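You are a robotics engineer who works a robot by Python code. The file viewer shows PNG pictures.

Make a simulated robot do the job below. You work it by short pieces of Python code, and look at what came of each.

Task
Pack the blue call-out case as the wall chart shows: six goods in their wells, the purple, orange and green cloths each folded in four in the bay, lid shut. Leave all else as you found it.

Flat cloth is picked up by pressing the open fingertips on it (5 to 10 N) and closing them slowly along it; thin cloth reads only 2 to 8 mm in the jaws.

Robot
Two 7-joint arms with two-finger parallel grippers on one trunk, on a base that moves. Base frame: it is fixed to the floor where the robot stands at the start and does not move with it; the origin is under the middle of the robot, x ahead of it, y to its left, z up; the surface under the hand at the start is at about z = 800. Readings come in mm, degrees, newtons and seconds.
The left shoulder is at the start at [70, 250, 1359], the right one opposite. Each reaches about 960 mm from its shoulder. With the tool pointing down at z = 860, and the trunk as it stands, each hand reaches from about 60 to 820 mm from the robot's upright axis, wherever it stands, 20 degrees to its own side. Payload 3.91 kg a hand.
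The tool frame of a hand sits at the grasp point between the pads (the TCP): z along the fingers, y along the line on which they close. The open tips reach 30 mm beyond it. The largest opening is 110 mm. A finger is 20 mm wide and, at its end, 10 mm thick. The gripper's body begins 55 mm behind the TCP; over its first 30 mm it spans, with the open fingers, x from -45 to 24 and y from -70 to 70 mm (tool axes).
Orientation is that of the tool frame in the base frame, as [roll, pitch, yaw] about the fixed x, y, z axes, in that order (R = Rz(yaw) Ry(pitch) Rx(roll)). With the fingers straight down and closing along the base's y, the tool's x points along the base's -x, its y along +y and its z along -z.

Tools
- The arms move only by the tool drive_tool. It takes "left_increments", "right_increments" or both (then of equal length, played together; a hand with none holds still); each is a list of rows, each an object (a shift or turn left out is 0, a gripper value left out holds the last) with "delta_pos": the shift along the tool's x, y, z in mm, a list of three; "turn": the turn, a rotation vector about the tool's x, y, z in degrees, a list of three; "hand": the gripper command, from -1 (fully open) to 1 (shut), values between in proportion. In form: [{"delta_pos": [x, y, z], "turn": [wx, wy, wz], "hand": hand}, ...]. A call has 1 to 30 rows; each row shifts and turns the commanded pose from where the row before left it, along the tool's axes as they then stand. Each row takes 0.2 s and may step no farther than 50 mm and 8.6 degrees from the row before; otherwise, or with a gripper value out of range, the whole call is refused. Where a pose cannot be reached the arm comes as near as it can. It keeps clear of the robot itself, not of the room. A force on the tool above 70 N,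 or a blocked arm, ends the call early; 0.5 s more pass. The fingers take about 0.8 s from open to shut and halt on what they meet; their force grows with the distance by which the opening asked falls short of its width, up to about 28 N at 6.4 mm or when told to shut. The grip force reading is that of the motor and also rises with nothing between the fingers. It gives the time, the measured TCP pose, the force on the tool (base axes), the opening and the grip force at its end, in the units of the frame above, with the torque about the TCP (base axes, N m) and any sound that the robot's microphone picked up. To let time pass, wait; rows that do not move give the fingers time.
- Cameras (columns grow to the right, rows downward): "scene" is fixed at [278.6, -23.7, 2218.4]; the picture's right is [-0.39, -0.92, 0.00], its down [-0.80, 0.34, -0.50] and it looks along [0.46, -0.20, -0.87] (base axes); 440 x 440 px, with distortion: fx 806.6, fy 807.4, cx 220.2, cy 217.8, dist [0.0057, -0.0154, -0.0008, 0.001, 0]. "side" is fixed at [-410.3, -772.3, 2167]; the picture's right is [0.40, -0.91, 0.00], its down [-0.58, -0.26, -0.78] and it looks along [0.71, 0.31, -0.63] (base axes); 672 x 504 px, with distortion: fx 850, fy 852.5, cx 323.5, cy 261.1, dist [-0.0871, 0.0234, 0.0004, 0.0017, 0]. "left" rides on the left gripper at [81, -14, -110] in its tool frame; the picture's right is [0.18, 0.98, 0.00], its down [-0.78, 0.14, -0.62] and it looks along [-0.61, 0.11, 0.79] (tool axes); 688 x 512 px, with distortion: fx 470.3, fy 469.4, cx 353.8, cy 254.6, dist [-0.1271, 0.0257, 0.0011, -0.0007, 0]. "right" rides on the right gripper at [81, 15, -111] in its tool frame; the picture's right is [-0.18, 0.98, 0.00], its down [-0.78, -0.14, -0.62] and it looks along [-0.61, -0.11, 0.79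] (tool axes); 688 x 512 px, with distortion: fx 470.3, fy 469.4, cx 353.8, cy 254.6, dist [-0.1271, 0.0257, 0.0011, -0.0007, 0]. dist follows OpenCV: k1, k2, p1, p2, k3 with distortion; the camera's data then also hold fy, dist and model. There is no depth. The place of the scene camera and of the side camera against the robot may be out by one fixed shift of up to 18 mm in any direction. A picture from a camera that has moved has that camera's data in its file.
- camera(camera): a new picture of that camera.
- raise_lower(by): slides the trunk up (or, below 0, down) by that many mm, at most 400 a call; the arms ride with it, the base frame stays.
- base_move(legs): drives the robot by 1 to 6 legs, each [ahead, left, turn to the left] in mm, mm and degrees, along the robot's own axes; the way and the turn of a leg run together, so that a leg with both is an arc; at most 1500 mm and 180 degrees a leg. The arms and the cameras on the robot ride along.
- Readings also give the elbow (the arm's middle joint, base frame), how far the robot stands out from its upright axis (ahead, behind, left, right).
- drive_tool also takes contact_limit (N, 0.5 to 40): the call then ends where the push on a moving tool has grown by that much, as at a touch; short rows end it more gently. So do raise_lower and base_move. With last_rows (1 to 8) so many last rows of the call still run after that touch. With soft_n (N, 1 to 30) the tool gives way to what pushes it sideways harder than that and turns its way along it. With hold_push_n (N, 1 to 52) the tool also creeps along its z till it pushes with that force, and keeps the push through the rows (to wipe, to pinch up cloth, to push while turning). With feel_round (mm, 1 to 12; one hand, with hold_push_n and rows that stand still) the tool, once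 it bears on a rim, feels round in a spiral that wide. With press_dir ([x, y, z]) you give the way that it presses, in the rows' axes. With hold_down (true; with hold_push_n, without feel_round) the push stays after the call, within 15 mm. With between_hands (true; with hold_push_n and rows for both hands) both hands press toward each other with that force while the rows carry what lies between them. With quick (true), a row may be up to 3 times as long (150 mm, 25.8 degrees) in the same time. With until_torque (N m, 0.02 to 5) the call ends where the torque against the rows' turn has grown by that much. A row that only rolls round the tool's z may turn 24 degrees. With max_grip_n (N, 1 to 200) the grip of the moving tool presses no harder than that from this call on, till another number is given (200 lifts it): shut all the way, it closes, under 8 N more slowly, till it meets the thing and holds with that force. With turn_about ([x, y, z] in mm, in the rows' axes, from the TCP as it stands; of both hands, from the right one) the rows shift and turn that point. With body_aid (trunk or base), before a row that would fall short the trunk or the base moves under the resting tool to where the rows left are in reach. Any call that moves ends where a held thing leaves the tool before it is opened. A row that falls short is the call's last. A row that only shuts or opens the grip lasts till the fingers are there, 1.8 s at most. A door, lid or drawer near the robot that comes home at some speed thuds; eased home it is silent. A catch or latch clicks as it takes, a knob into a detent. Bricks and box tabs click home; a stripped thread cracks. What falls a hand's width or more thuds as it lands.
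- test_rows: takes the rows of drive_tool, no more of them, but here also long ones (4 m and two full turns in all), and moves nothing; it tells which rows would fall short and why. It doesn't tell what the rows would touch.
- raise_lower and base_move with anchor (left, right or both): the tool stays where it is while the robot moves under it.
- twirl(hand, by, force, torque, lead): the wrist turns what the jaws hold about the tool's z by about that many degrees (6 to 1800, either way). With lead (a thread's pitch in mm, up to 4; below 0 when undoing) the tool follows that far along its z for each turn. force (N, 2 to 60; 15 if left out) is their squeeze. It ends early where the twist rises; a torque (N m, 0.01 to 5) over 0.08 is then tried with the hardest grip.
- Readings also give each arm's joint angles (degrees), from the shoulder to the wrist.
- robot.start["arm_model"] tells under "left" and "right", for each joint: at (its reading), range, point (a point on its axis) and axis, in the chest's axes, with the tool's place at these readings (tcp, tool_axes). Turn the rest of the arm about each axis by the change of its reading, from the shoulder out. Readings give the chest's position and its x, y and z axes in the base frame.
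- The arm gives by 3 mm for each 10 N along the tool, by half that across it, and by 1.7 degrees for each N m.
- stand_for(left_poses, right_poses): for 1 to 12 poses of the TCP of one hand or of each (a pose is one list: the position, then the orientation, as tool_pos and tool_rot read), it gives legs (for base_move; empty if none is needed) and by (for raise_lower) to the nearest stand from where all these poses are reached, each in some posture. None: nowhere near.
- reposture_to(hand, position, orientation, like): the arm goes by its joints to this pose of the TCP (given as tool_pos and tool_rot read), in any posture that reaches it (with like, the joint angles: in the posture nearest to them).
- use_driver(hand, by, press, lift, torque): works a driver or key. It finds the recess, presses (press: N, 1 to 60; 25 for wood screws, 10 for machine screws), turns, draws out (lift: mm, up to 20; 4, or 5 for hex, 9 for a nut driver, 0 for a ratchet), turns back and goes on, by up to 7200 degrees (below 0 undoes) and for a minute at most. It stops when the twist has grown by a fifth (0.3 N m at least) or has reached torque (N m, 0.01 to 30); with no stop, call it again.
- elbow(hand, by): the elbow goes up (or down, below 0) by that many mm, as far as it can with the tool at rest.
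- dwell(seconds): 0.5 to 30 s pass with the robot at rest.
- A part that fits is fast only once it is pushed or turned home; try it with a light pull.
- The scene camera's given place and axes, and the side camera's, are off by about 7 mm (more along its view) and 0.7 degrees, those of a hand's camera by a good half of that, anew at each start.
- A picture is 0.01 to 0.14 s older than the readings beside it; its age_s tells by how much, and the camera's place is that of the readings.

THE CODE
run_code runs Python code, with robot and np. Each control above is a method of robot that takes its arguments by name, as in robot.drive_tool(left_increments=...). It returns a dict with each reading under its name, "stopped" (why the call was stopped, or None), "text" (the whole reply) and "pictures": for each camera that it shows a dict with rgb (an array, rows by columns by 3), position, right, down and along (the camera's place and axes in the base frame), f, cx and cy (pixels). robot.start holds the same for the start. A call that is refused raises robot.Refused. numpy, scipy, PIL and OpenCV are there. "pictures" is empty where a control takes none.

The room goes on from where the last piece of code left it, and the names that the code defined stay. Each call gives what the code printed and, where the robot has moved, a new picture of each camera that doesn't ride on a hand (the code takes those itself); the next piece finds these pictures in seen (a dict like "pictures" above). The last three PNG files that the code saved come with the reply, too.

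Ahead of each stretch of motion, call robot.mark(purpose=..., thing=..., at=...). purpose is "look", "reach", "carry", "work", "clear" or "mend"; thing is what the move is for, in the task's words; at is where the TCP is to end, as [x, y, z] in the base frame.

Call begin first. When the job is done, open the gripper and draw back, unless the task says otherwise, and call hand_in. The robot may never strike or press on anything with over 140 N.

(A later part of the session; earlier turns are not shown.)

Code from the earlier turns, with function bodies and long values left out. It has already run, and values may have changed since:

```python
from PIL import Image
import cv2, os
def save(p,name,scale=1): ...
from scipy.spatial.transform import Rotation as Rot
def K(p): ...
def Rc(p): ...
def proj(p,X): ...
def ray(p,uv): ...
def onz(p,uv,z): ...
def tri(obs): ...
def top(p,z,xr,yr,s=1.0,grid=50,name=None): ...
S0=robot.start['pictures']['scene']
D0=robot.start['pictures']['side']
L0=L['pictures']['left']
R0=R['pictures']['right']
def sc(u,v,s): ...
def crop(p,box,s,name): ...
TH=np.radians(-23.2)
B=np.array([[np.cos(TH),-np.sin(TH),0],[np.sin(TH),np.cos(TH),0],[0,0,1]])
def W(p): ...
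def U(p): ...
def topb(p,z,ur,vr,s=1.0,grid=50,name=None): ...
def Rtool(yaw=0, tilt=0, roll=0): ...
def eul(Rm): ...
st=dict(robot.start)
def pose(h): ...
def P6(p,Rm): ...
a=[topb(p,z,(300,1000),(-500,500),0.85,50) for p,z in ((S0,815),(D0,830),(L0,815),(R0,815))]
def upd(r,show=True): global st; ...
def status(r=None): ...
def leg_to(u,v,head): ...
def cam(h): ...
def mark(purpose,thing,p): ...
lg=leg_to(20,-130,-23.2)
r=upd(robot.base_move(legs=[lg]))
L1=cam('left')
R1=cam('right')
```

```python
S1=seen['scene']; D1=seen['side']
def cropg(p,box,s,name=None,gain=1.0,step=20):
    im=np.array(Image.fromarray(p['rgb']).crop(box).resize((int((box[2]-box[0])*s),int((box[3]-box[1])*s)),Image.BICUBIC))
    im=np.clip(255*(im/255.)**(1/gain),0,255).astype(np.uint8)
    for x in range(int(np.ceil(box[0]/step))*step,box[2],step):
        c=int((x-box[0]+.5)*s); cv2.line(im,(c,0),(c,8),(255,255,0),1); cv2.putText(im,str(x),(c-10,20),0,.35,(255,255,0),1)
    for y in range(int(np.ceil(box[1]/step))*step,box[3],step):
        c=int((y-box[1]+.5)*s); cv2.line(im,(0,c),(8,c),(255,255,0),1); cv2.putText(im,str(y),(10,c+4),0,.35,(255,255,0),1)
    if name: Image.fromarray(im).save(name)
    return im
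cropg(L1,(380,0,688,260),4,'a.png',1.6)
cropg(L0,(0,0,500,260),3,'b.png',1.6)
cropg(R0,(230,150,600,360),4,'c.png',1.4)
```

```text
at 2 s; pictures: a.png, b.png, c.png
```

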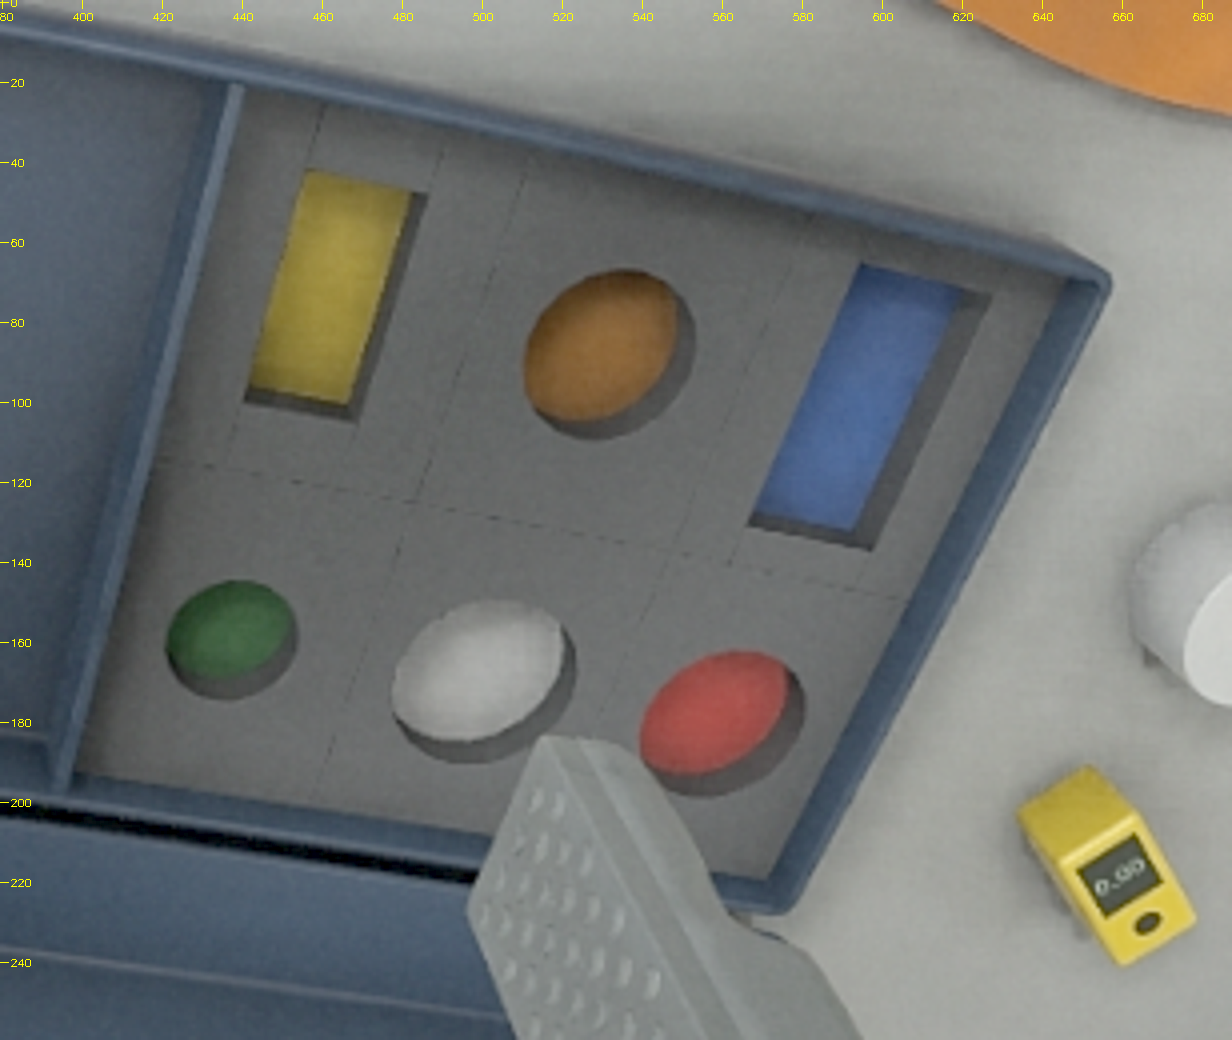

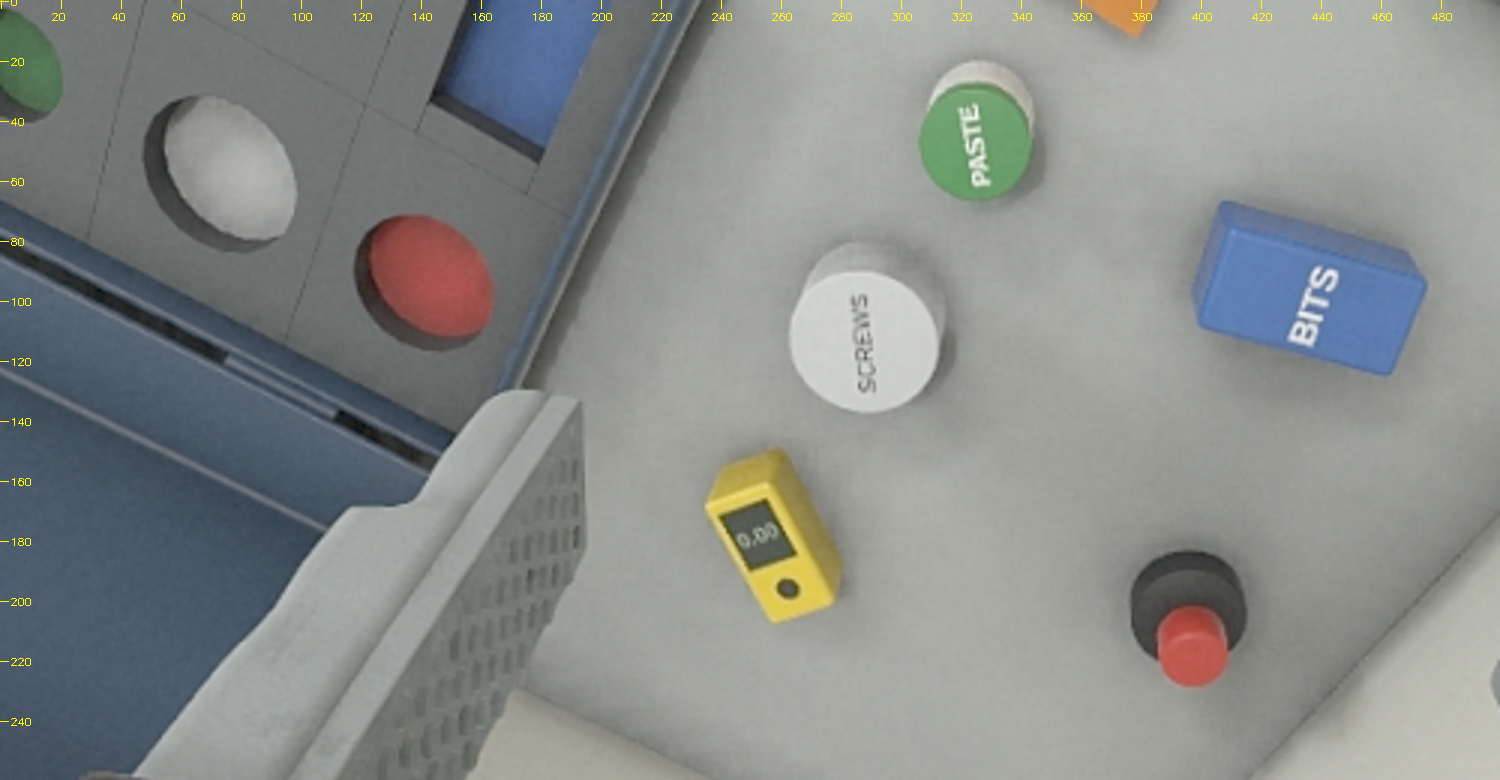

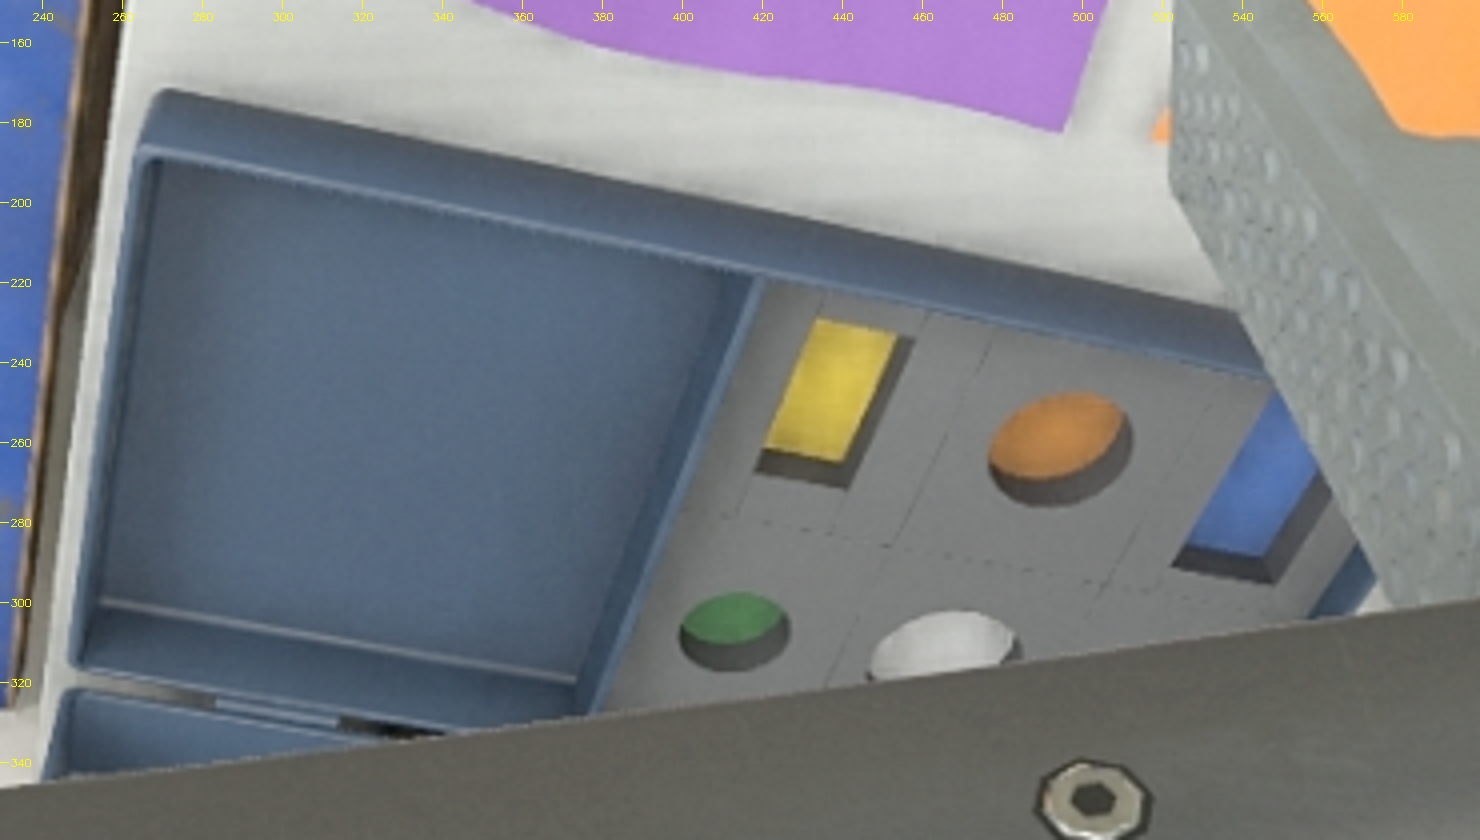

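```python
def cp(box,s): return lambda x,y:(box[0]+(x+.5)/s-.5,box[1]+(y+.5)/s-.5)
a=cp((380,0),4); b=cp((0,0),3); c=cp((230,150),4)
def T(n,obs):
    X,e=tri(obs); print(n,U(X),[float(i) for i in e]); return U(X)
T('blue far-right',[(L1,a(747,526)),(L0,b(428,101))])
T('blue far-left',[(L1,a(872,550)),(L0,b(540,164))])
T('red c',[(L1,a(722,724)),(L0,b(424,283))])
T('white c',[(L1,a(484,681)),(L0,b(220,174))])
T('tester btn',[(L1,a(1147,922)),(L0,b(788,588))])
T('tester near-left top',[(L1,a(1132,812)),(L0,b(768,483))])
T('tester near-left bot',[(L1,a(1092,766)),(L0,b(780,448))])
T('R blue far-right',[(L1,a(747,526)),(R0,c(1171,567))])
T('R yel far-right',[(L1,a(244,402)),(R0,c(753,473))])
T('R yel near-left',[(L1,a(428,193)),(R0,c(915,338))])
T('R green',[(L1,a(232,640)),(R0,c(734,631))])
cropg(S1,(50,290,230,440),7,'a.png',1.3,10)
cropg(D1,(80,290,320,500),5,'b.png',1.3,10)
status()
```

```text
blue far-right [755.7  33.3 819.4] [2.0, 2.0]
blue far-left [756.   72.2 817.8] [2.4, 2.4]
red c [814.9  52.5 818.2] [2.2, 2.2]
white c [814.5 -21.4 818.8] [2.3, 2.3]
tester btn [848.3 212.3 830.4] [2.3, 2.3]
tester near-left top [814.3 186.8 827.6] [2.6, 2.6]
tester near-left bot [812.9 186.1 802.7] [2.3, 2.3]
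R blue far-right [755.8  42.4 810.7] [4.6, 4.6]
R yel far-right [ 747.5 -103.6  813.6] [4.9, 4.9]
R yel near-left [687.5 -74.  815.5] [4.6, 4.6]
R green [815.6 -87.7 809.8] [5.1, 5.1]
left tcp [ 679.3 -208.1 1172. ] z [0.0, -0.0, -1.0] y [0.01, 1.0, -0.0] w 110.1 gf 0.2 F [ 0.  -0.1 -0.2] elb [ 460.3   58.  1214.9] q [67, -6, -48, 67, 46, -116, 52]
right tcp [ 373.9 -551.  1143.3] z [-0.01, 0.01, -1.0] y [0.0, 1.0, 0.01] w 110.1 gf 0.1 F [ 0.1  0.3 -0.4] elb [  97.3 -775.5 1444.1] q [3, 103, -14, 136, -89, 73, -137]
chest [  23.4 -136.1 1358.9] t 2.3
at 2 s; pictures: a.png, b.png
```

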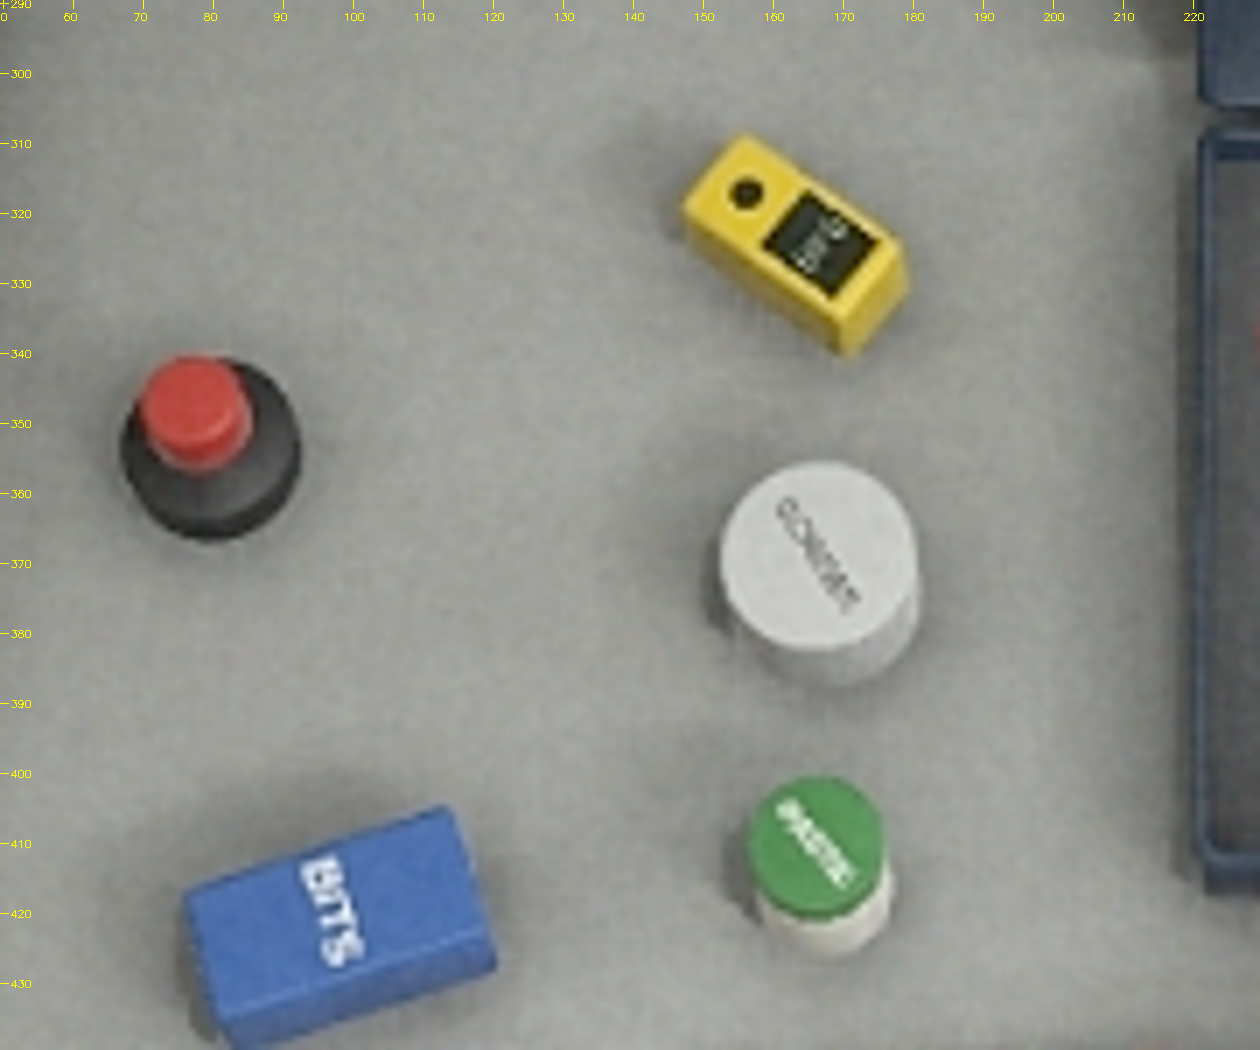

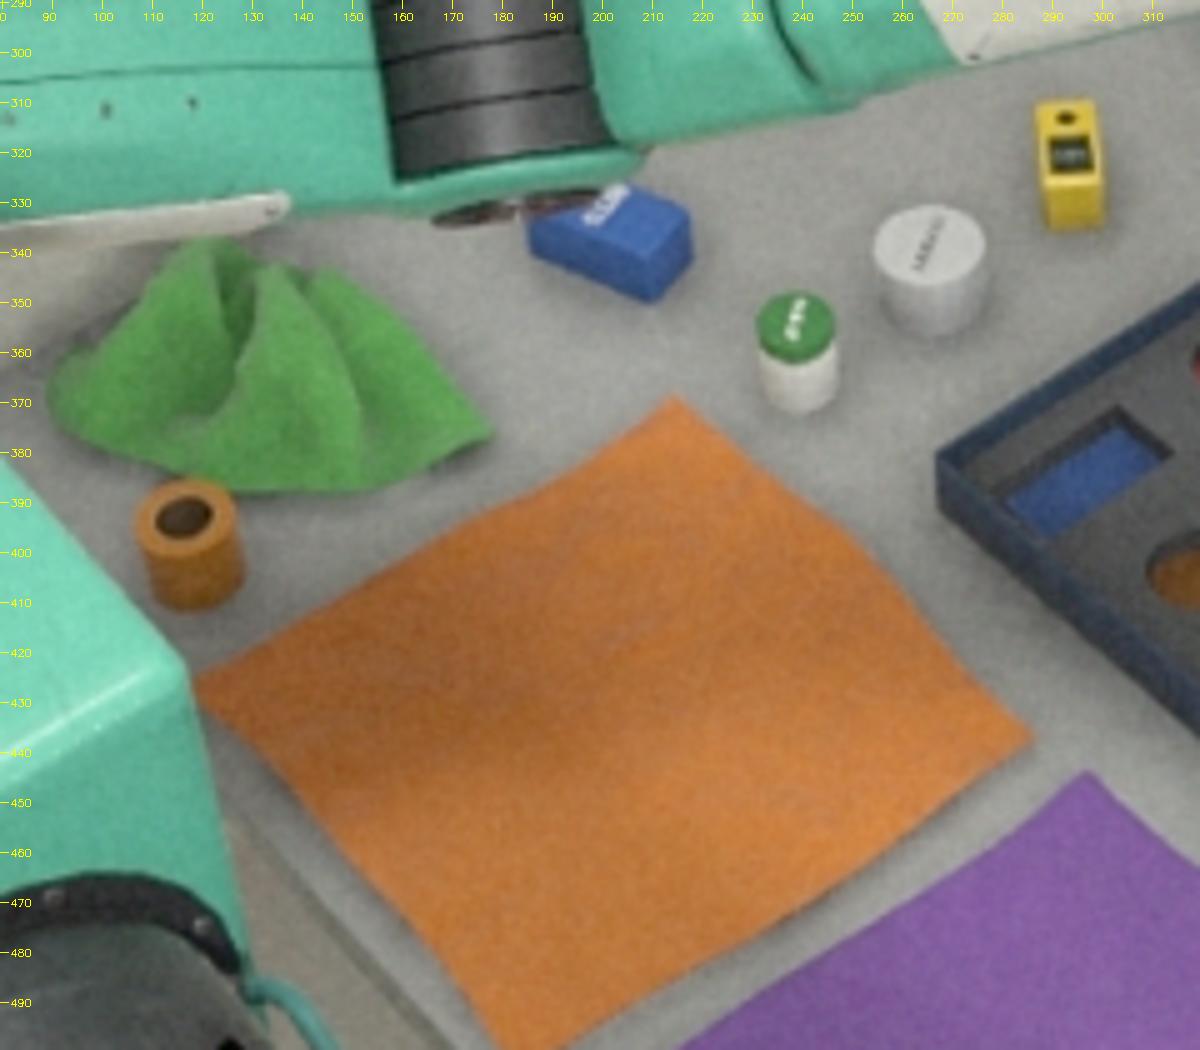

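```python
from scipy.optimize import least_squares
s=cp((50,290),7); d=cp((80,290),5); s5=cp((210,200),5); d5=cp((70,250),5)
PICS={'L0':L0,'L1':L1,'R0':R0,'S':S1,'D':D1}
OBS={
'blueFR':{'L1':a(747,526),'L0':b(428,101),'R0':c(1171,567),'S':s5(221,842),'D':d(1172,453)},
'blueFL':{'L1':a(872,550),'L0':b(540,164),'R0':c(1274,583),'S':s5(114,842),'D':d(1117,405)},
'blueNL':{'L1':a(992,294),'S':s5(115,1038)},
'blueNR':{'L1':a(860,262),'S':s5(224,1038),'D':d(1048,537)},
'red':{'L1':a(722,724),'L0':b(424,283),'S':s5(166,686)},
'white':{'L1':a(484,681),'L0':b(220,174),'S':s5(367,687)},
'green':{'L1':a(232,640),'R0':c(734,631),'S':s5(566,687)},
'orange':{'L1':a(610,354),'R0':c(1060,450),'S':s5(376,939)},
'yelFR':{'L1':a(244,402),'R0':c(753,473),'S':s5(621,860)},
'yelFL':{'L1':a(356,423),'R0':c(848,491),'S':s5(533,860)},
'yelNL':{'L1':a(428,193),'R0':c(915,338),'S':s5(541,1021)},
'yelNR':{'L1':a(306,169),'R0':c(817,319),'S':s5(631,1021)},
'btn':{'L1':a(1147,922),'L0':b(788,588),'S':s(746,193),'D':d(1066,118)},
'disp':{'L1':a(1119,875),'L0':b(758,535),'S':s(821,244),'D':d(1071,155)},
'paste':{'L0':b(976,143),'S':s(816,846),'D':d(795,326)},
'screw':{'L0':b(864,341),'S':s(818,555),'D':d(929,245)},
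'redtop':{'L0':b(1193,659),'S':s(192,400),'D':d5(820,207)},
'bitsFL':{'L0':b(1391,374),'S':s(186,892),'D':d5(620,361)},
'bitsFR':{'L0':b(1202,324),'S':s(450,806),'D':d5(740,412)},
'bitsNR':{'L0':b(1229,226),'S':s(482,928),'D':d5(697,458)},
'bitsNL':{'L0':b(1424,284),'S':s(220,1016),'D':d5(577,404)},
'orFL':{'L0':b(1139,38),'D':d(674,395)},
'orFR':{'R0':c(1150,142),'D':d(1035,738)},
'puFL':{'R0':c(1062,132),'D':d(1088,770)},
}
def adj(p,x):
    q=dict(p); M=Rc(p); Rn=Rot.from_rotvec(np.radians(x[3:6])).as_matrix()@M
    q['position']=p['position']+x[:3]@M; q['right'],q['down'],q['along']=Rn; return q
names=list(OBS); X0=np.array([tri([(PICS[k],uv) for k,uv in OBS[n].items()])[0] for n in names])
def cams(x):
    return {'L0':adj(L0,x[0:6]),'L1':adj(L1,x[0:6]+x[24:30]),'R0':adj(R0,x[6:12]),'S':adj(S1,x[12:18]),'D':adj(D1,x[18:24])}
def res(x):
    C=cams(x); X=x[30:].reshape(-1,3); o=[]
    for i,n in enumerate(names):
        for k,uv in OBS[n].items(): o+=list((proj(C[k],X[i])[0]-uv)/0.5)
    sg=np.array([3,3,3,.3,.3,.3]*2+[10,10,10,.5,.5,.5]*2+[1,1,1,.1,.1,.1])
    o+=list(x[:30]/sg)
    for n in('orFL','orFR','puFL'): o.append((X[names.index(n),2]-802)/3)
    return np.array(o)
sol=least_squares(res,np.r_[np.zeros(30),X0.ravel()]); CAL=sol.x[:30].reshape(5,6); print(np.round(CAL,2).tolist(), np.sqrt(np.mean(sol.fun**2)))
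XB={n:U(x) for n,x in zip(names,sol.x[30:].reshape(-1,3))}
for n in names: print(n,XB[n])
CC=cams(sol.x)
print('tape',U(onz(CC['D'],d(186,517),842)),U(onz(CC['D'],d(193,572),800)))
```

```text
[[2.78, -0.72, 2.12, 0.05, -0.2, -0.36], [-2.87, 0.17, -2.33, 0.21, 0.2, -0.08], [-2.78, 2.77, 3.88, 0.1, 0.34, 0.03], [6.73, -0.77, -2.29, 0.58, 0.18, 0.53], [0.35, 0.1, -0.19, 0.0, -0.04, -0.0]] 0.4307544058581777
blueFR [753.9  39.1 819.2]
blueFL [754.5  77.8 817.5]
blueNL [681.8  77.3 818.7]
blueNR [681.8  38.9 819.7]
red [813.3  58.  817.9]
white [812.9 -15.7 817.7]
green [813.3 -88.9 817. ]
orange [717.3 -15.6 819. ]
yelFR [ 746.6 -104.1  819.4]
yelFL [747.3 -73.5 818.2]
yelNL [688.5 -73.3 818. ]
yelNR [ 688.1 -104.1  819.5]
btn [846.8 217.2 831.4]
disp [832.5 197.6 831.4]
paste [670.5 192.7 836.6]
screw [746.5 195.  833.1]
redtop [783.7 355.6 845.4]
bitsFL [660.2 349.1 831. ]
bitsFR [681.6 285.4 831. ]
bitsNR [650.5 274.  830.9]
bitsNL [629.7 337.6 831.6]
orFL [622.6 221.4 803.7]
orFR [620.1 -25.4 801.5]
puFL [623.8 -51.1 801.2]
tape [410.9 271.3 842. ] [411.7 279.3 800. ]
at 2 s; pictures: none, as the robot has not moved
```

```python
def toolcam(h,p):
    t,Rm=pose(h); q=dict(p); q['position']=(p['position']-t)@Rm
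    for k in('right','down','along'): q[k]=p[k]@Rm
    return q
for h,p in(('left',L1),('right',R1)):
    q=toolcam(h,p); print(h,q['position'])
    pts=[(10,-55,30),(-10,-55,30),(10,55,30),(-10,55,30),(10,-55,0),(10,55,0),(10,-65,30),(10,65,30)]
    print(proj(q,pts))
Image.fromarray(np.hstack([cropg(L1,(130,110,220,230),7,None,1.2,10),cropg(L1,(480,160,570,280),7,None,1.2,10)])).save('a.png')
Image.fromarray(np.hstack([cropg(R1,(150,180,240,300),7,None,1.2,10),cropg(R1,(505,125,595,245),7,None,1.2,10)])).save('b.png')
print('wall',U(onz(CC['L0'],b(1250,778),800)),U(onz(CC['L0'],b(1499,513),800)),U(onz(CC['S'],sc(124,659,2.5),800)),U(onz(CC['S'],sc(72,1099,2.5),800)))
T('case NL top',[(CC['L1'],a(1100,280)),(CC['D'],d(940,460)),(CC['S'],s5(60,1060))])
T('case FL top',[(CC['L1'],a(788,905)),(CC['S'],s5(60,548))])
T('div far',[(CC['L1'],a(60,790)),(CC['S'],s5(668,555))])
T('div near',[(CC['L1'],a(237,85)),(CC['S'],s5(705,1058)),(CC['R0'],c(760,277))])
T('case FR top',[(CC['L1'],sc(362,268,1.5)),(CC['S'],s5(1125,546)),(CC['R0'],c(75,665))])
print('tester',[U(onz(CC['S'],s(*x),831)) for x in[(745,133),(903,241),(845,320),(682,206),(794,225)]])
```

```text
left [  80.8  -15.1 -110.9]
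[[194.2 139.5]
 [195.1 191.7]
 [514.8 191.5]
 [495.  237. ]
 [164.4 185.2]
 [541.8 242.5]
 [163.9 135.1]
 [540.7 196.3]]
right [  80.9   14.5 -109.9]
[[193.8 192.6]
 [213.8 238.2]
 [516.1 140.3]
 [515.1 192.6]
 [166.8 244.2]
 [546.5 186.5]
 [167.7 197.4]
 [546.5 135.9]]
wall [843.8 434.4 800. ] [686.5 435.2 800. ] [973.  435.1 800. ] [629.6 434.3 800. ]
case NL top [670.7  96.4 829.6] [0.5, 0.7, 0.2]
case FL top [862.3  97.1 830.8] [0.5, 0.5]
div far [ 859.8 -128.1  831.3] [0.2, 0.2]
div near [ 671.2 -127.5  830.8] [0.4, 0.3, 0.2]
case FR top [ 863.4 -297.   830.6] [1.0, 0.8, 1.5]
tester [array([863.8, 218.8, 831. ]), array([833.2, 176. , 831. ]), array([811.1, 190.5, 831. ]), array([843. , 234.6, 831. ]), array([837.6, 204.8, 831. ])]
at 2 s; pictures: a.png, b.png
```

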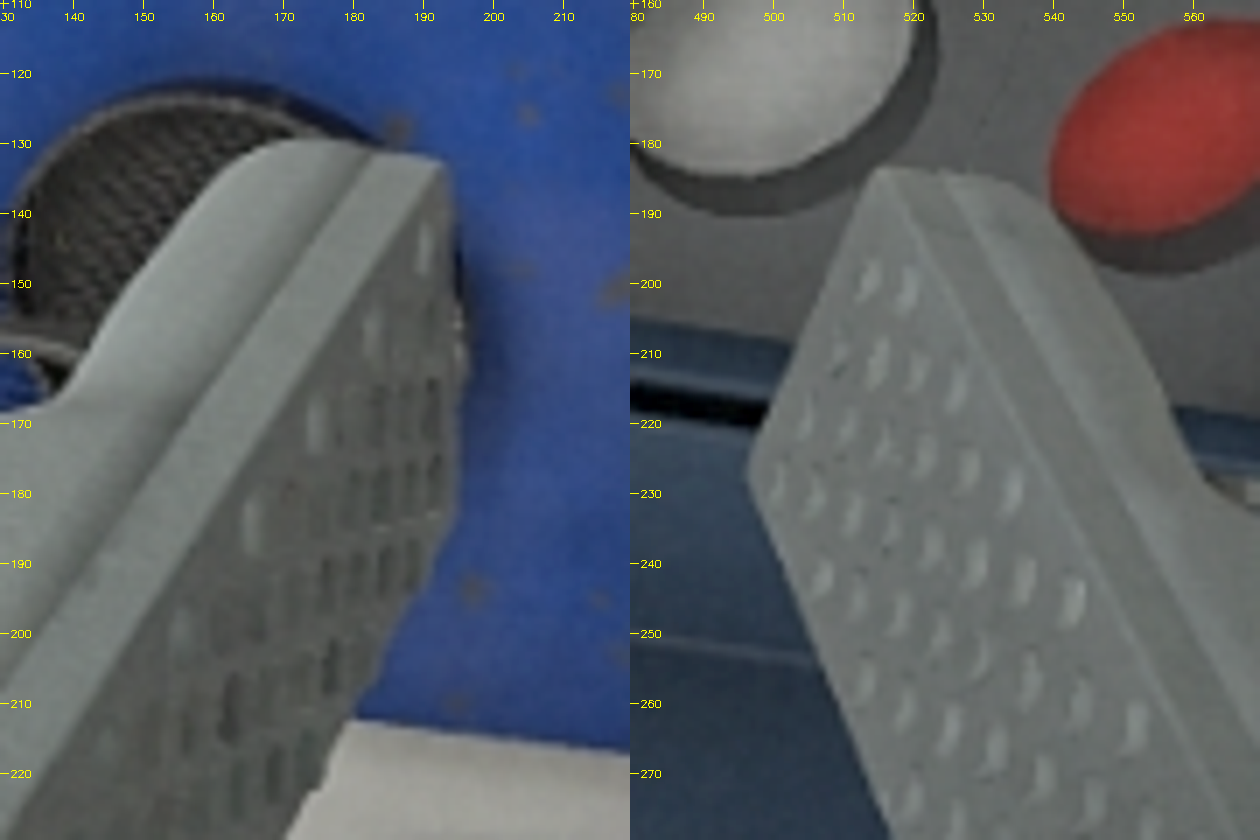

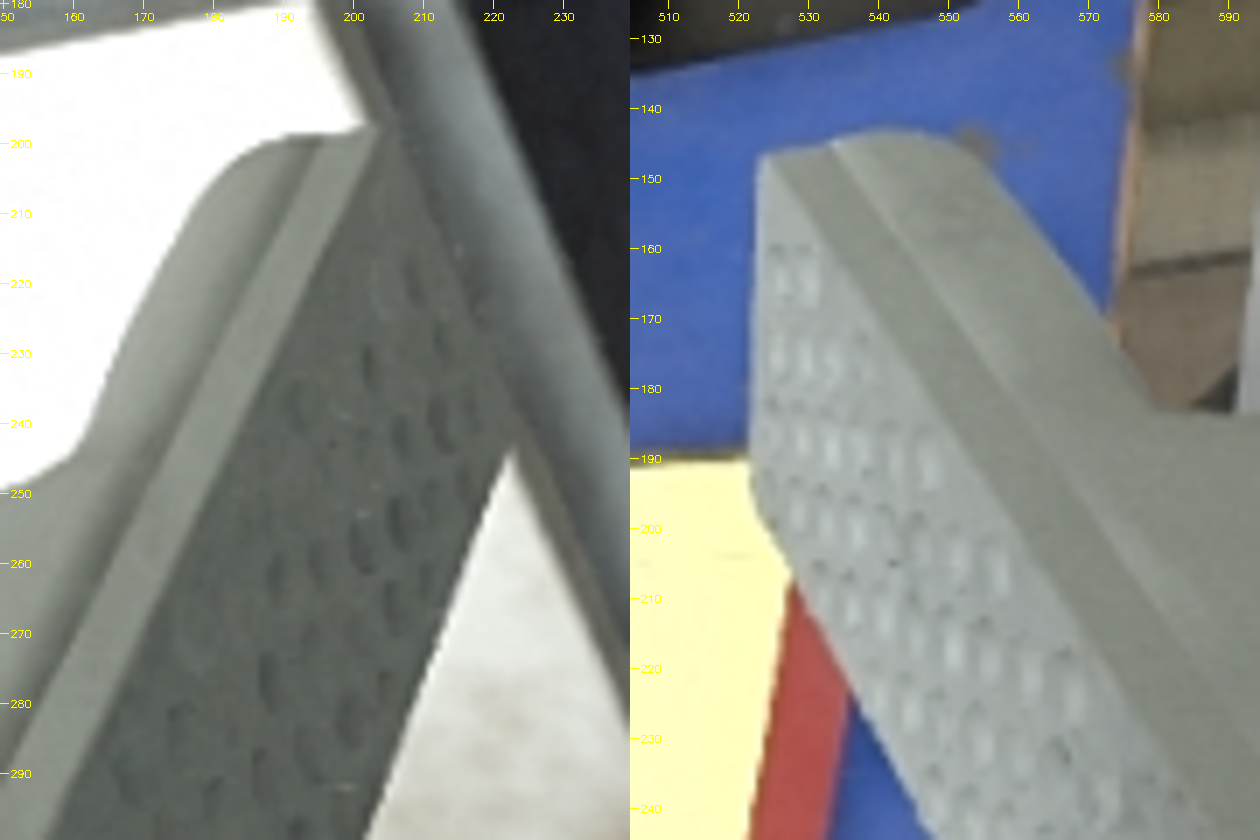

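```python
st_save=st; st=dict(robot.start); TC={'left':toolcam('left',L0),'right':toolcam('right',R0)}; st=st_save
for h in TC: print(h,np.round(TC[h]['position'],2).tolist(),np.round(Rc(TC[h]),4).tolist())
FP=np.array([(10,-55,30),(-10,-55,30),(10,55,30),(-10,55,30)],float)
FO={'left':np.array([(193.3,132.3),(195,183.5),(514.8,183.3),(495.8,227.5)]),'right':np.array([(203.3,197.3),(222.7,243.5),(523,146.3),(521.5,197.5)])}
def cams(x):
    return {'L0':adj(L0,x[0:6]+x[30:36]),'L1':adj(L1,x[0:6]+x[30:36]+x[24:30]),'R0':adj(R0,x[6:12]+x[36:42]),'S':adj(S1,x[12:18]),'D':adj(D1,x[18:24])}
def res(x):
    C=cams(x); X=x[42:].reshape(-1,3); o=[]
    for i,n in enumerate(names):
        for k,uv in OBS[n].items(): o+=list((proj(C[k],X[i])[0]-uv)/0.5)
    sg=np.array([2.5,2.5,2.5,.25,.25,.25]*2+[10,10,10,.5,.5,.5]*2+[1,1,1,.1,.1,.1]+[2,2,2,.2,.2,.2]*2)
    o+=list(x[:42]/sg)
    for n in('orFL','orFR','puFL'): o.append((X[names.index(n),2]-802)/3)
    o+=list(((proj(adj(TC['left'],x[0:6]),FP)-FO['left'])/1.0).ravel())
    o+=list(((proj(adj(TC['right'],x[6:12]),FP)-FO['right'])/1.0).ravel())
    return np.array(o)
sol=least_squares(res,np.r_[np.zeros(42),X0.ravel()]); CAL=sol.x[:42].reshape(7,6); print(np.round(CAL,2).tolist(), np.sqrt(np.mean(sol.fun**2)))
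XB={n:U(x) for n,x in zip(names,sol.x[42:].reshape(-1,3))}
for n in names: print(n,XB[n],end='; ')
CC=cams(sol.x)
HE={'left':CAL[0],'right':CAL[1],'scene':CAL[2],'side':CAL[3]}
def cam(h): return adj(robot.camera(camera=h)['pictures'][h],HE[h])
from scipy.spatial.transform import Slerp
from scipy.interpolate import PchipInterpolator
def gcmd(w): return float(np.clip(1-2*w/110.,-1,1))
def plan(h,wps,speed=40,rspeed=7.5,n=None,start=None,ease=True):
    """wps: list of (bench pos, R or None, width or None). smooth path -> list of (pos,R,width)"""
    p0,Ra=pose(h) if start is None else start
    P=[p0];Rs=[Ra];Wd=[GW[h]]
    for w in wps:
        P.append(W(w[0])); Rs.append(Rs[-1] if len(w)<2 or w[1] is None else w[1]); Wd.append(Wd[-1] if len(w)<3 or w[2] is None else w[2])
    P=np.array(P); seg=[]
    for i in range(len(P)-1):
        ang=np.degrees(Rot.from_matrix(Rs[i].T@Rs[i+1]).magnitude())
        seg.append(max(np.linalg.norm(P[i+1]-P[i])/speed,ang/rspeed,0.3))
    t=np.r_[0,np.cumsum(seg)]
    f=PchipInterpolator(t,U(P)); sl=Slerp(t,Rot.from_matrix(np.array(Rs)))
    N=n or int(np.ceil(t[-1]*1.05+(1.5 if ease else 0)))
    while True:
        v=np.ones(N)
        if ease and N>=4: v[0]=.5; v[-1]=.35; v[-2]=.75
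        tt=np.clip(np.cumsum(v)/v.sum()*t[-1],0,t[-1])
        out=[(W(f(x)),sl(x).as_matrix(),float(np.interp(x,t,Wd))) for x in tt]
        rr=torows((p0,Ra),out)
        if n or (max(np.linalg.norm(r_['delta_pos']) for r_ in rr)<49.5 and max(np.linalg.norm(r_['turn']) for r_ in rr)<8.5): return out
        N+=1
def torows(start,path):
    p,Ra=start; rows=[]
    for q,Rb,w in path:
        rows.append({'delta_pos':[float(x) for x in Ra.T@(q-p)],'turn':[float(x) for x in np.degrees(Rot.from_matrix(Ra.T@Rb).as_rotvec())],'hand':gcmd(w)})
        p,Ra=q,Rb
    return rows
GW={'left':110.,'right':110.}
def drive(paths,test=False,show=True,**kw):
    rows={h+'_increments':torows(pose(h),p) for h,p in paths.items()}
    if test:
        r=robot.test_rows(**rows); print(len(list(rows.values())[0]),'rows:',r['text']); return r
    r=upd(robot.drive_tool(**rows,**kw),show)
    for h,p in paths.items(): GW[h]=p[-1][2]
    return r
def go(h,wps,speed=40,rspeed=7.5,test=False,show=True,**kw):
    return drive({h:plan(h,wps,speed,rspeed)},test,show,**kw)
def go2(wl,wr,speed=40,rspeed=7.5,test=False,show=True,**kw):
    n=max(len(plan('left',wl,speed,rspeed)),len(plan('right',wr,speed,rspeed)))
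    return drive({'left':plan('left',wl,speed,rspeed,n),'right':plan('right',wr,speed,rspeed,n)},test,show,**kw)
def tcp(G,Rm,dz=22): return np.array(G,float)-U(Rm[:,2])*dz
# arm model
AM=robot.start['arm_model']
def fk(h,q):
    m=AM[h]; Tm=np.eye(4); pts=[]
    for i in range(7):
        ax=np.array(m['axis'][i]); ax/=np.linalg.norm(ax); pt=np.array(m['point'][i]); pts.append((Tm@np.r_[pt,1])[:3])
        Ri=Rot.from_rotvec(ax*np.radians(q[i]-m['at'][i])).as_matrix(); Ti=np.eye(4); Ti[:3,:3]=Ri; Ti[:3,3]=pt-Ri@pt; Tm=Tm@Ti
    return (Tm@np.r_[m['tcp'],1])[:3],Tm[:3,:3]@np.array(m['tool_axes']).T,np.array(pts)
print(); p,Rm,pts=fk('left',st['left_joint angles']); Ca=np.array(st['chest axes']).T; print(Ca@p+st['chest position'],st['left_tool_pos'])
Rg=Rtool(0,15)
go('left',[((640,100,1100),Rg),((625,193,1030),Rg,60)],test=True)
```

```text
left [81.16, -15.06, -110.61] [[0.1767, 0.9843, 0.0004], [-0.7748, 0.1394, -0.6167], [-0.607, 0.1087, 0.7872]]
right [80.67, 14.53, -109.96] [[-0.1799, 0.9837, -0.0007], [-0.7745, -0.142, -0.6164], [-0.6065, -0.1104, 0.7874]]
[[-0.22, 2.91, 0.38, 0.1, -0.08, -0.27], [-2.6, -2.24, -1.72, 0.19, 0.14, -0.06], [-2.74, 1.71, 1.86, 0.06, 0.31, -0.05], [7.36, -0.18, -5.17, 0.53, 0.13, 0.49], [0.28, -0.02, -0.18, -0.01, -0.04, 0.01], [1.55, -1.72, 1.35, -0.07, -0.12, -0.16], [-1.31, 1.46, -1.0, 0.22, 0.1, -0.09]] 0.4553232152859151
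blueFR [755.6  38.3 819.7]; blueFL [756.2  77.  818. ]; blueNL [683.5  76.7 819.2]; blueNR [683.4  38.2 820.1]; red [815.1  57.1 818.4]; white [814.7 -16.7 818.1]; green [814.9 -90.  817.5]; orange [719.  -16.4 819.2]; yelFR [ 748.2 -105.1  819.5]; yelFL [749.  -74.4 818.4]; yelNL [690.1 -74.1 818. ]; yelNR [ 689.6 -105.   819.5]; btn [848.9 216.6 832. ]; disp [834.5 197.  831.9]; paste [672.3 192.3 837. ]; screw [748.4 194.5 833.5]; redtop [785.9 355.3 846.1]; bitsFL [662.2 348.9 831.5]; bitsFR [683.6 285.2 831.4]; bitsNR [652.3 273.8 831.4]; bitsNL [631.6 337.5 832.1]; orFL [624.3 221.1 804. ]; orFR [621.5 -26.2 801.6]; puFL [625.2 -51.9 801.3]; 
[ 539.8 -455.3 1174.7] [542.4, -458.9, 1172.0]
13 rows: every row is in reach
at 2 s; pictures: scene, side
```

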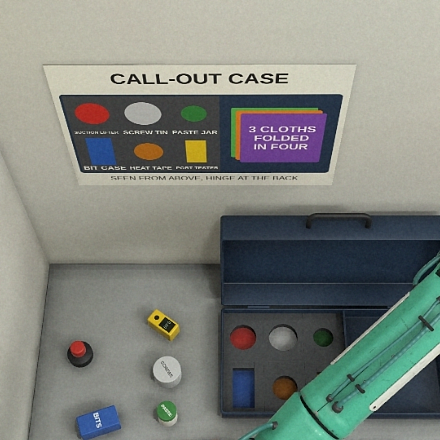

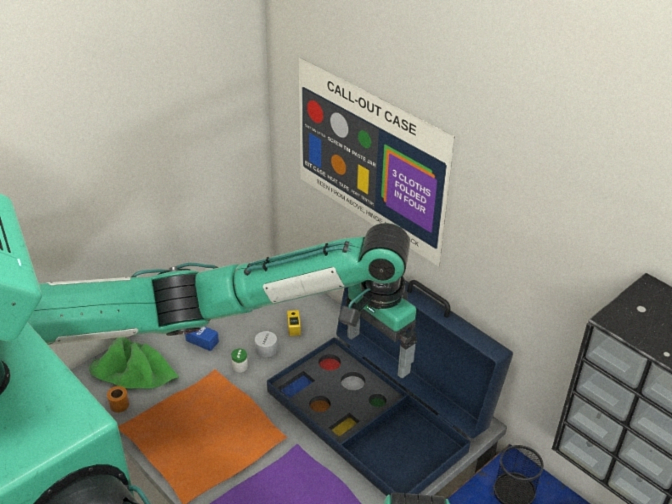

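```python
X=T('pad',[(adj(R0,HE['right']),sc(43,66,1.5)),(adj(R1,HE['right']),sc(560,298,1.5))])
hb=U(onz(adj(R1,HE['right']),sc(357,139,1.5),X[2])); print('hot plate foot',hb)
for z in (800,850,900,950): print(z,U(onz(adj(R1,HE['right']),sc(303,226,1.5),z)))
mark('reach','paste jar',tcp((672,192,905),Rg))
upd(robot.raise_lower(by=-120))
go('left',[((668,20,1010),Rtool(0,8),90),(tcp((672,192,905),Rg),Rg,60)],speed=45)
L2=cam('left'); save(L2,'l.png',1.5)
```

```text
pad [ 586.6 -568.9  760.7] [1.0, 1.0]
hot plate foot [ 427.8 -688.4  760.7]
800 [ 468.7 -734.2  800. ]
850 [ 449.1 -712.7  850. ]
900 [ 429.5 -691.2  900. ]
950 [ 409.9 -669.7  950. ]
left tcp [ 678.4 -208.  1052.8] z [0.0, -0.0, -1.0] y [0.01, 1.0, -0.0] w 110.1 gf 0.1 F [ 0.  -0.3 -0.2] elb [ 460.3   58.  1094.9] q [67, -6, -48, 67, 47, -116, 53]
right tcp [ 373.4 -551.1 1024. ] z [-0.01, 0.01, -1.0] y [0.0, 1.0, 0.01] w 110.1 gf 0.1 F [ 0.2 -0.1  0. ] elb [  96.9 -774.4 1326. ] q [3, 103, -15, 135, -88, 73, -137]
chest [  22.5 -135.6 1238.7] t 4.4
STOPPED: stopped in row 11 (left hand): the arm was blocked (forearm on something outside); the commanded pose is now the measured one
left tcp [666.5 104.3 974.7] z [0.2, -0.01, -0.98] y [0.0, 1.0, -0.01] w 61.8 gf 0.0 F [ 0.1 -0.5  0. ] elb [ 372.3  372.9 1112.9] q [64, 43, -65, 97, 64, -91, 49]
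right tcp [ 374.  -551.8 1022.9] z [-0.01, 0.01, -1.0] y [0.0, 1.0, 0.01] w 110.1 gf 0.1 F [0. 0. 0.] elb [  97.8 -774.  1325.9] q [3, 103, -15, 135, -88, 72, -138]
chest [  22.7 -135.1 1238.6] t 6.8
at 7 s; pictures: scene, side, l.png
```

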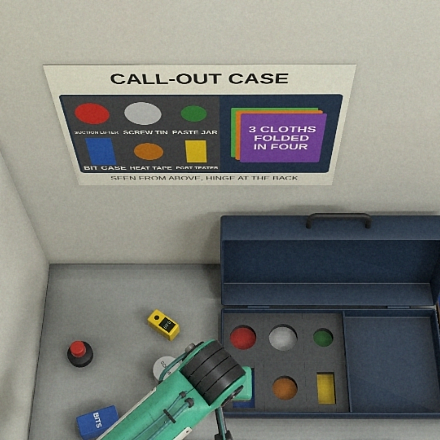

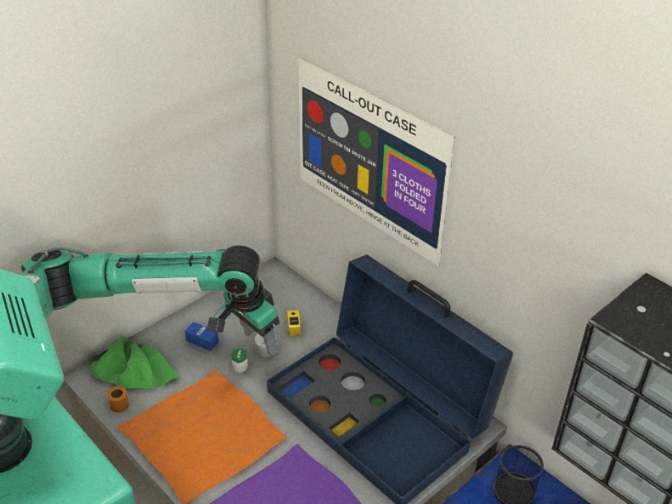

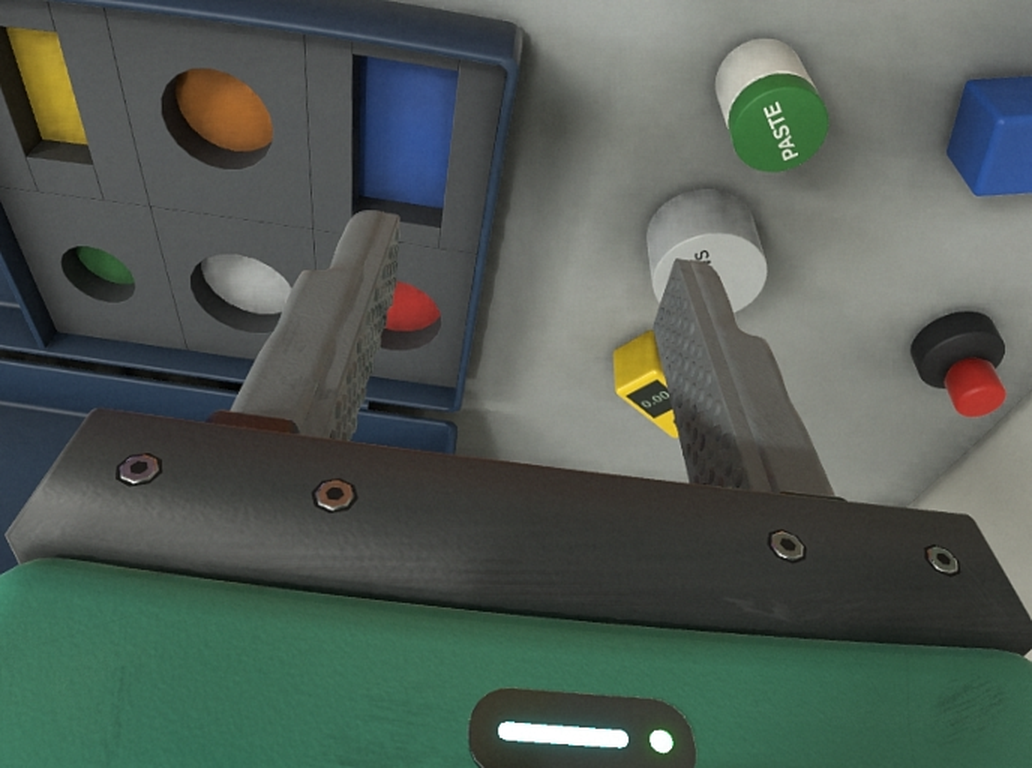

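```python
R1c=adj(R1,HE['right'])
print('side bench front',U(onz(R1c,sc(0,95,1.5),760)),U(onz(R1c,sc(330,0,1.5),760)),'handle',U(onz(R1c,sc(50,32,1.5),700)))
def worst(p,Rm,sh):
    w=np.array(p)-190*U(Rm[:,2]); dv=w-sh; d_=np.linalg.norm(dv); n=dv/d_
    a_=(400.5**2-370.5**2+d_**2)/(2*d_); r_=np.sqrt(max(400.5**2-a_**2,0))
    return round(d_),round(sh[1]+a_*n[1]+r_*np.sqrt(1-n[1]**2))
for vb in(-250,-280,-300):
  for zs in (1239,):
    sh=np.array([88,vb+252,zs]); print(vb,zs)
    for n,G,Rm in[('paste',(672,192,828),Rg),('paste up',(672,192,905),Rg),('screw',(748,195,826),Rg),('tester',(839,204,826),Rtool(54,20)),('bits',(657,311,826),Rtool(-71,0)),('lifter',(786,355,835),Rtool(45,22)),('tape',(412,275,828),Rtool(0,0)),('tape up',(412,275,900),Rtool(0,0)),('red w',(815,57,840),Rtool(0,20)),('green w',(815,-90,835),Rg),('or NL',(400,200,810),Rtool(0,0))]:
        print('  ',n,worst(tcp(G,Rm),Rm,sh),end='')
    print()
```

```text
side bench front [ 336.2 -934.9  760. ] [ 335.1 -677.1  760. ] handle [ 309.2 -914.1  700. ]
-250 1239
   paste (599, 333)   paste up (577, 345)   screw (668, 287)   tester (754, 156)   bits (678, 328)   lifter (737, 260)   tape (468, 401)   tape up (442, 402)   red w (687, 206)   green w (707, 106)   or NL (429, 397)
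-280 1239
   paste (609, 309)   paste up (587, 321)   screw (678, 263)   tester (760, 125)   bits (692, 298)   lifter (750, 223)   tape (486, 372)   tape up (461, 372)   red w (690, 188)   green w (704, 96)   or NL (443, 369)
-300 1239
   paste (617, 292)   paste up (595, 304)   screw (685, 245)   tester (765, 100)   bits (702, 277)   lifter (758, 194)   tape (499, 352)   tape up (475, 352)   red w (692, 175)   green w (702, 89)   or NL (454, 350)
at 7 s; pictures: none, as the robot has not moved
```

```python
mark('mend','right hand clear of the hot plate',(470,-300,1030))
go('right',[((470,-300,1030),Rtool(0,0))],speed=48)
print(U(st['robot x, y, heading'][:2]+[0]))
lg=leg_to(20,-300,-23.2); print(lg)
mark('mend','left elbow off the wall',(666,-60,975))
r=upd(robot.base_move(legs=[lg])); print(st['robot x, y, heading'],st['stands out'])
L3=cam('left'); R3=cam('right'); save(L3,'l.png',1.5); save(R3,'r.png',1.5)
```

```text
left tcp [666.4 103.3 974.9] z [0.2, -0.01, -0.98] y [0.0, 1.0, -0.01] w 61.8 gf 0.1 F [ 0.2 -0.5 -0.1] elb [ 372.5  372.  1113.9] q [64, 43, -65, 97, 64, -91, 49]
right tcp [ 468.4 -299.5 1031.8] z [-0.0, 0.01, -1.0] y [-0.0, 1.0, 0.01] w 110.1 gf 0.0 F [-0.1 -0.3  0.1] elb [ 370.6 -595.  1426. ] q [-55, 146, 46, 126, -77, 56, -104]
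chest [  23.3 -134.9 1239.3] t 9.9
[  18.9 -131.8    0. ]
[1.5814154604629336, -168.1654335641483, 0.3000000000000007]
left tcp [666.1 -60.7 974.9] z [0.2, -0.0, -0.98] y [-0.0, 1.0, -0.01] w 61.8 gf 0.1 F [ 0.2 -0.5  0.2] elb [ 371.6  207.1 1114. ] q [64, 43, -65, 97, 64, -91, 49]
right tcp [ 468.5 -463.5 1031.7] z [-0.0, 0.0, -1.0] y [-0.0, 1.0, 0.0] w 110.1 gf 0.2 F [ 0.1 -0.2 -0.1] elb [ 371.5 -760.  1425.9] q [-55, 147, 46, 126, -77, 56, -104]
chest [  23.2 -300.  1239.3] t 11.8
[-100.6, -281.4, -23.8] [680.0, 290.0, 590.0, 540.0]
at 12 s; pictures: scene, side, l.png, r.png
```

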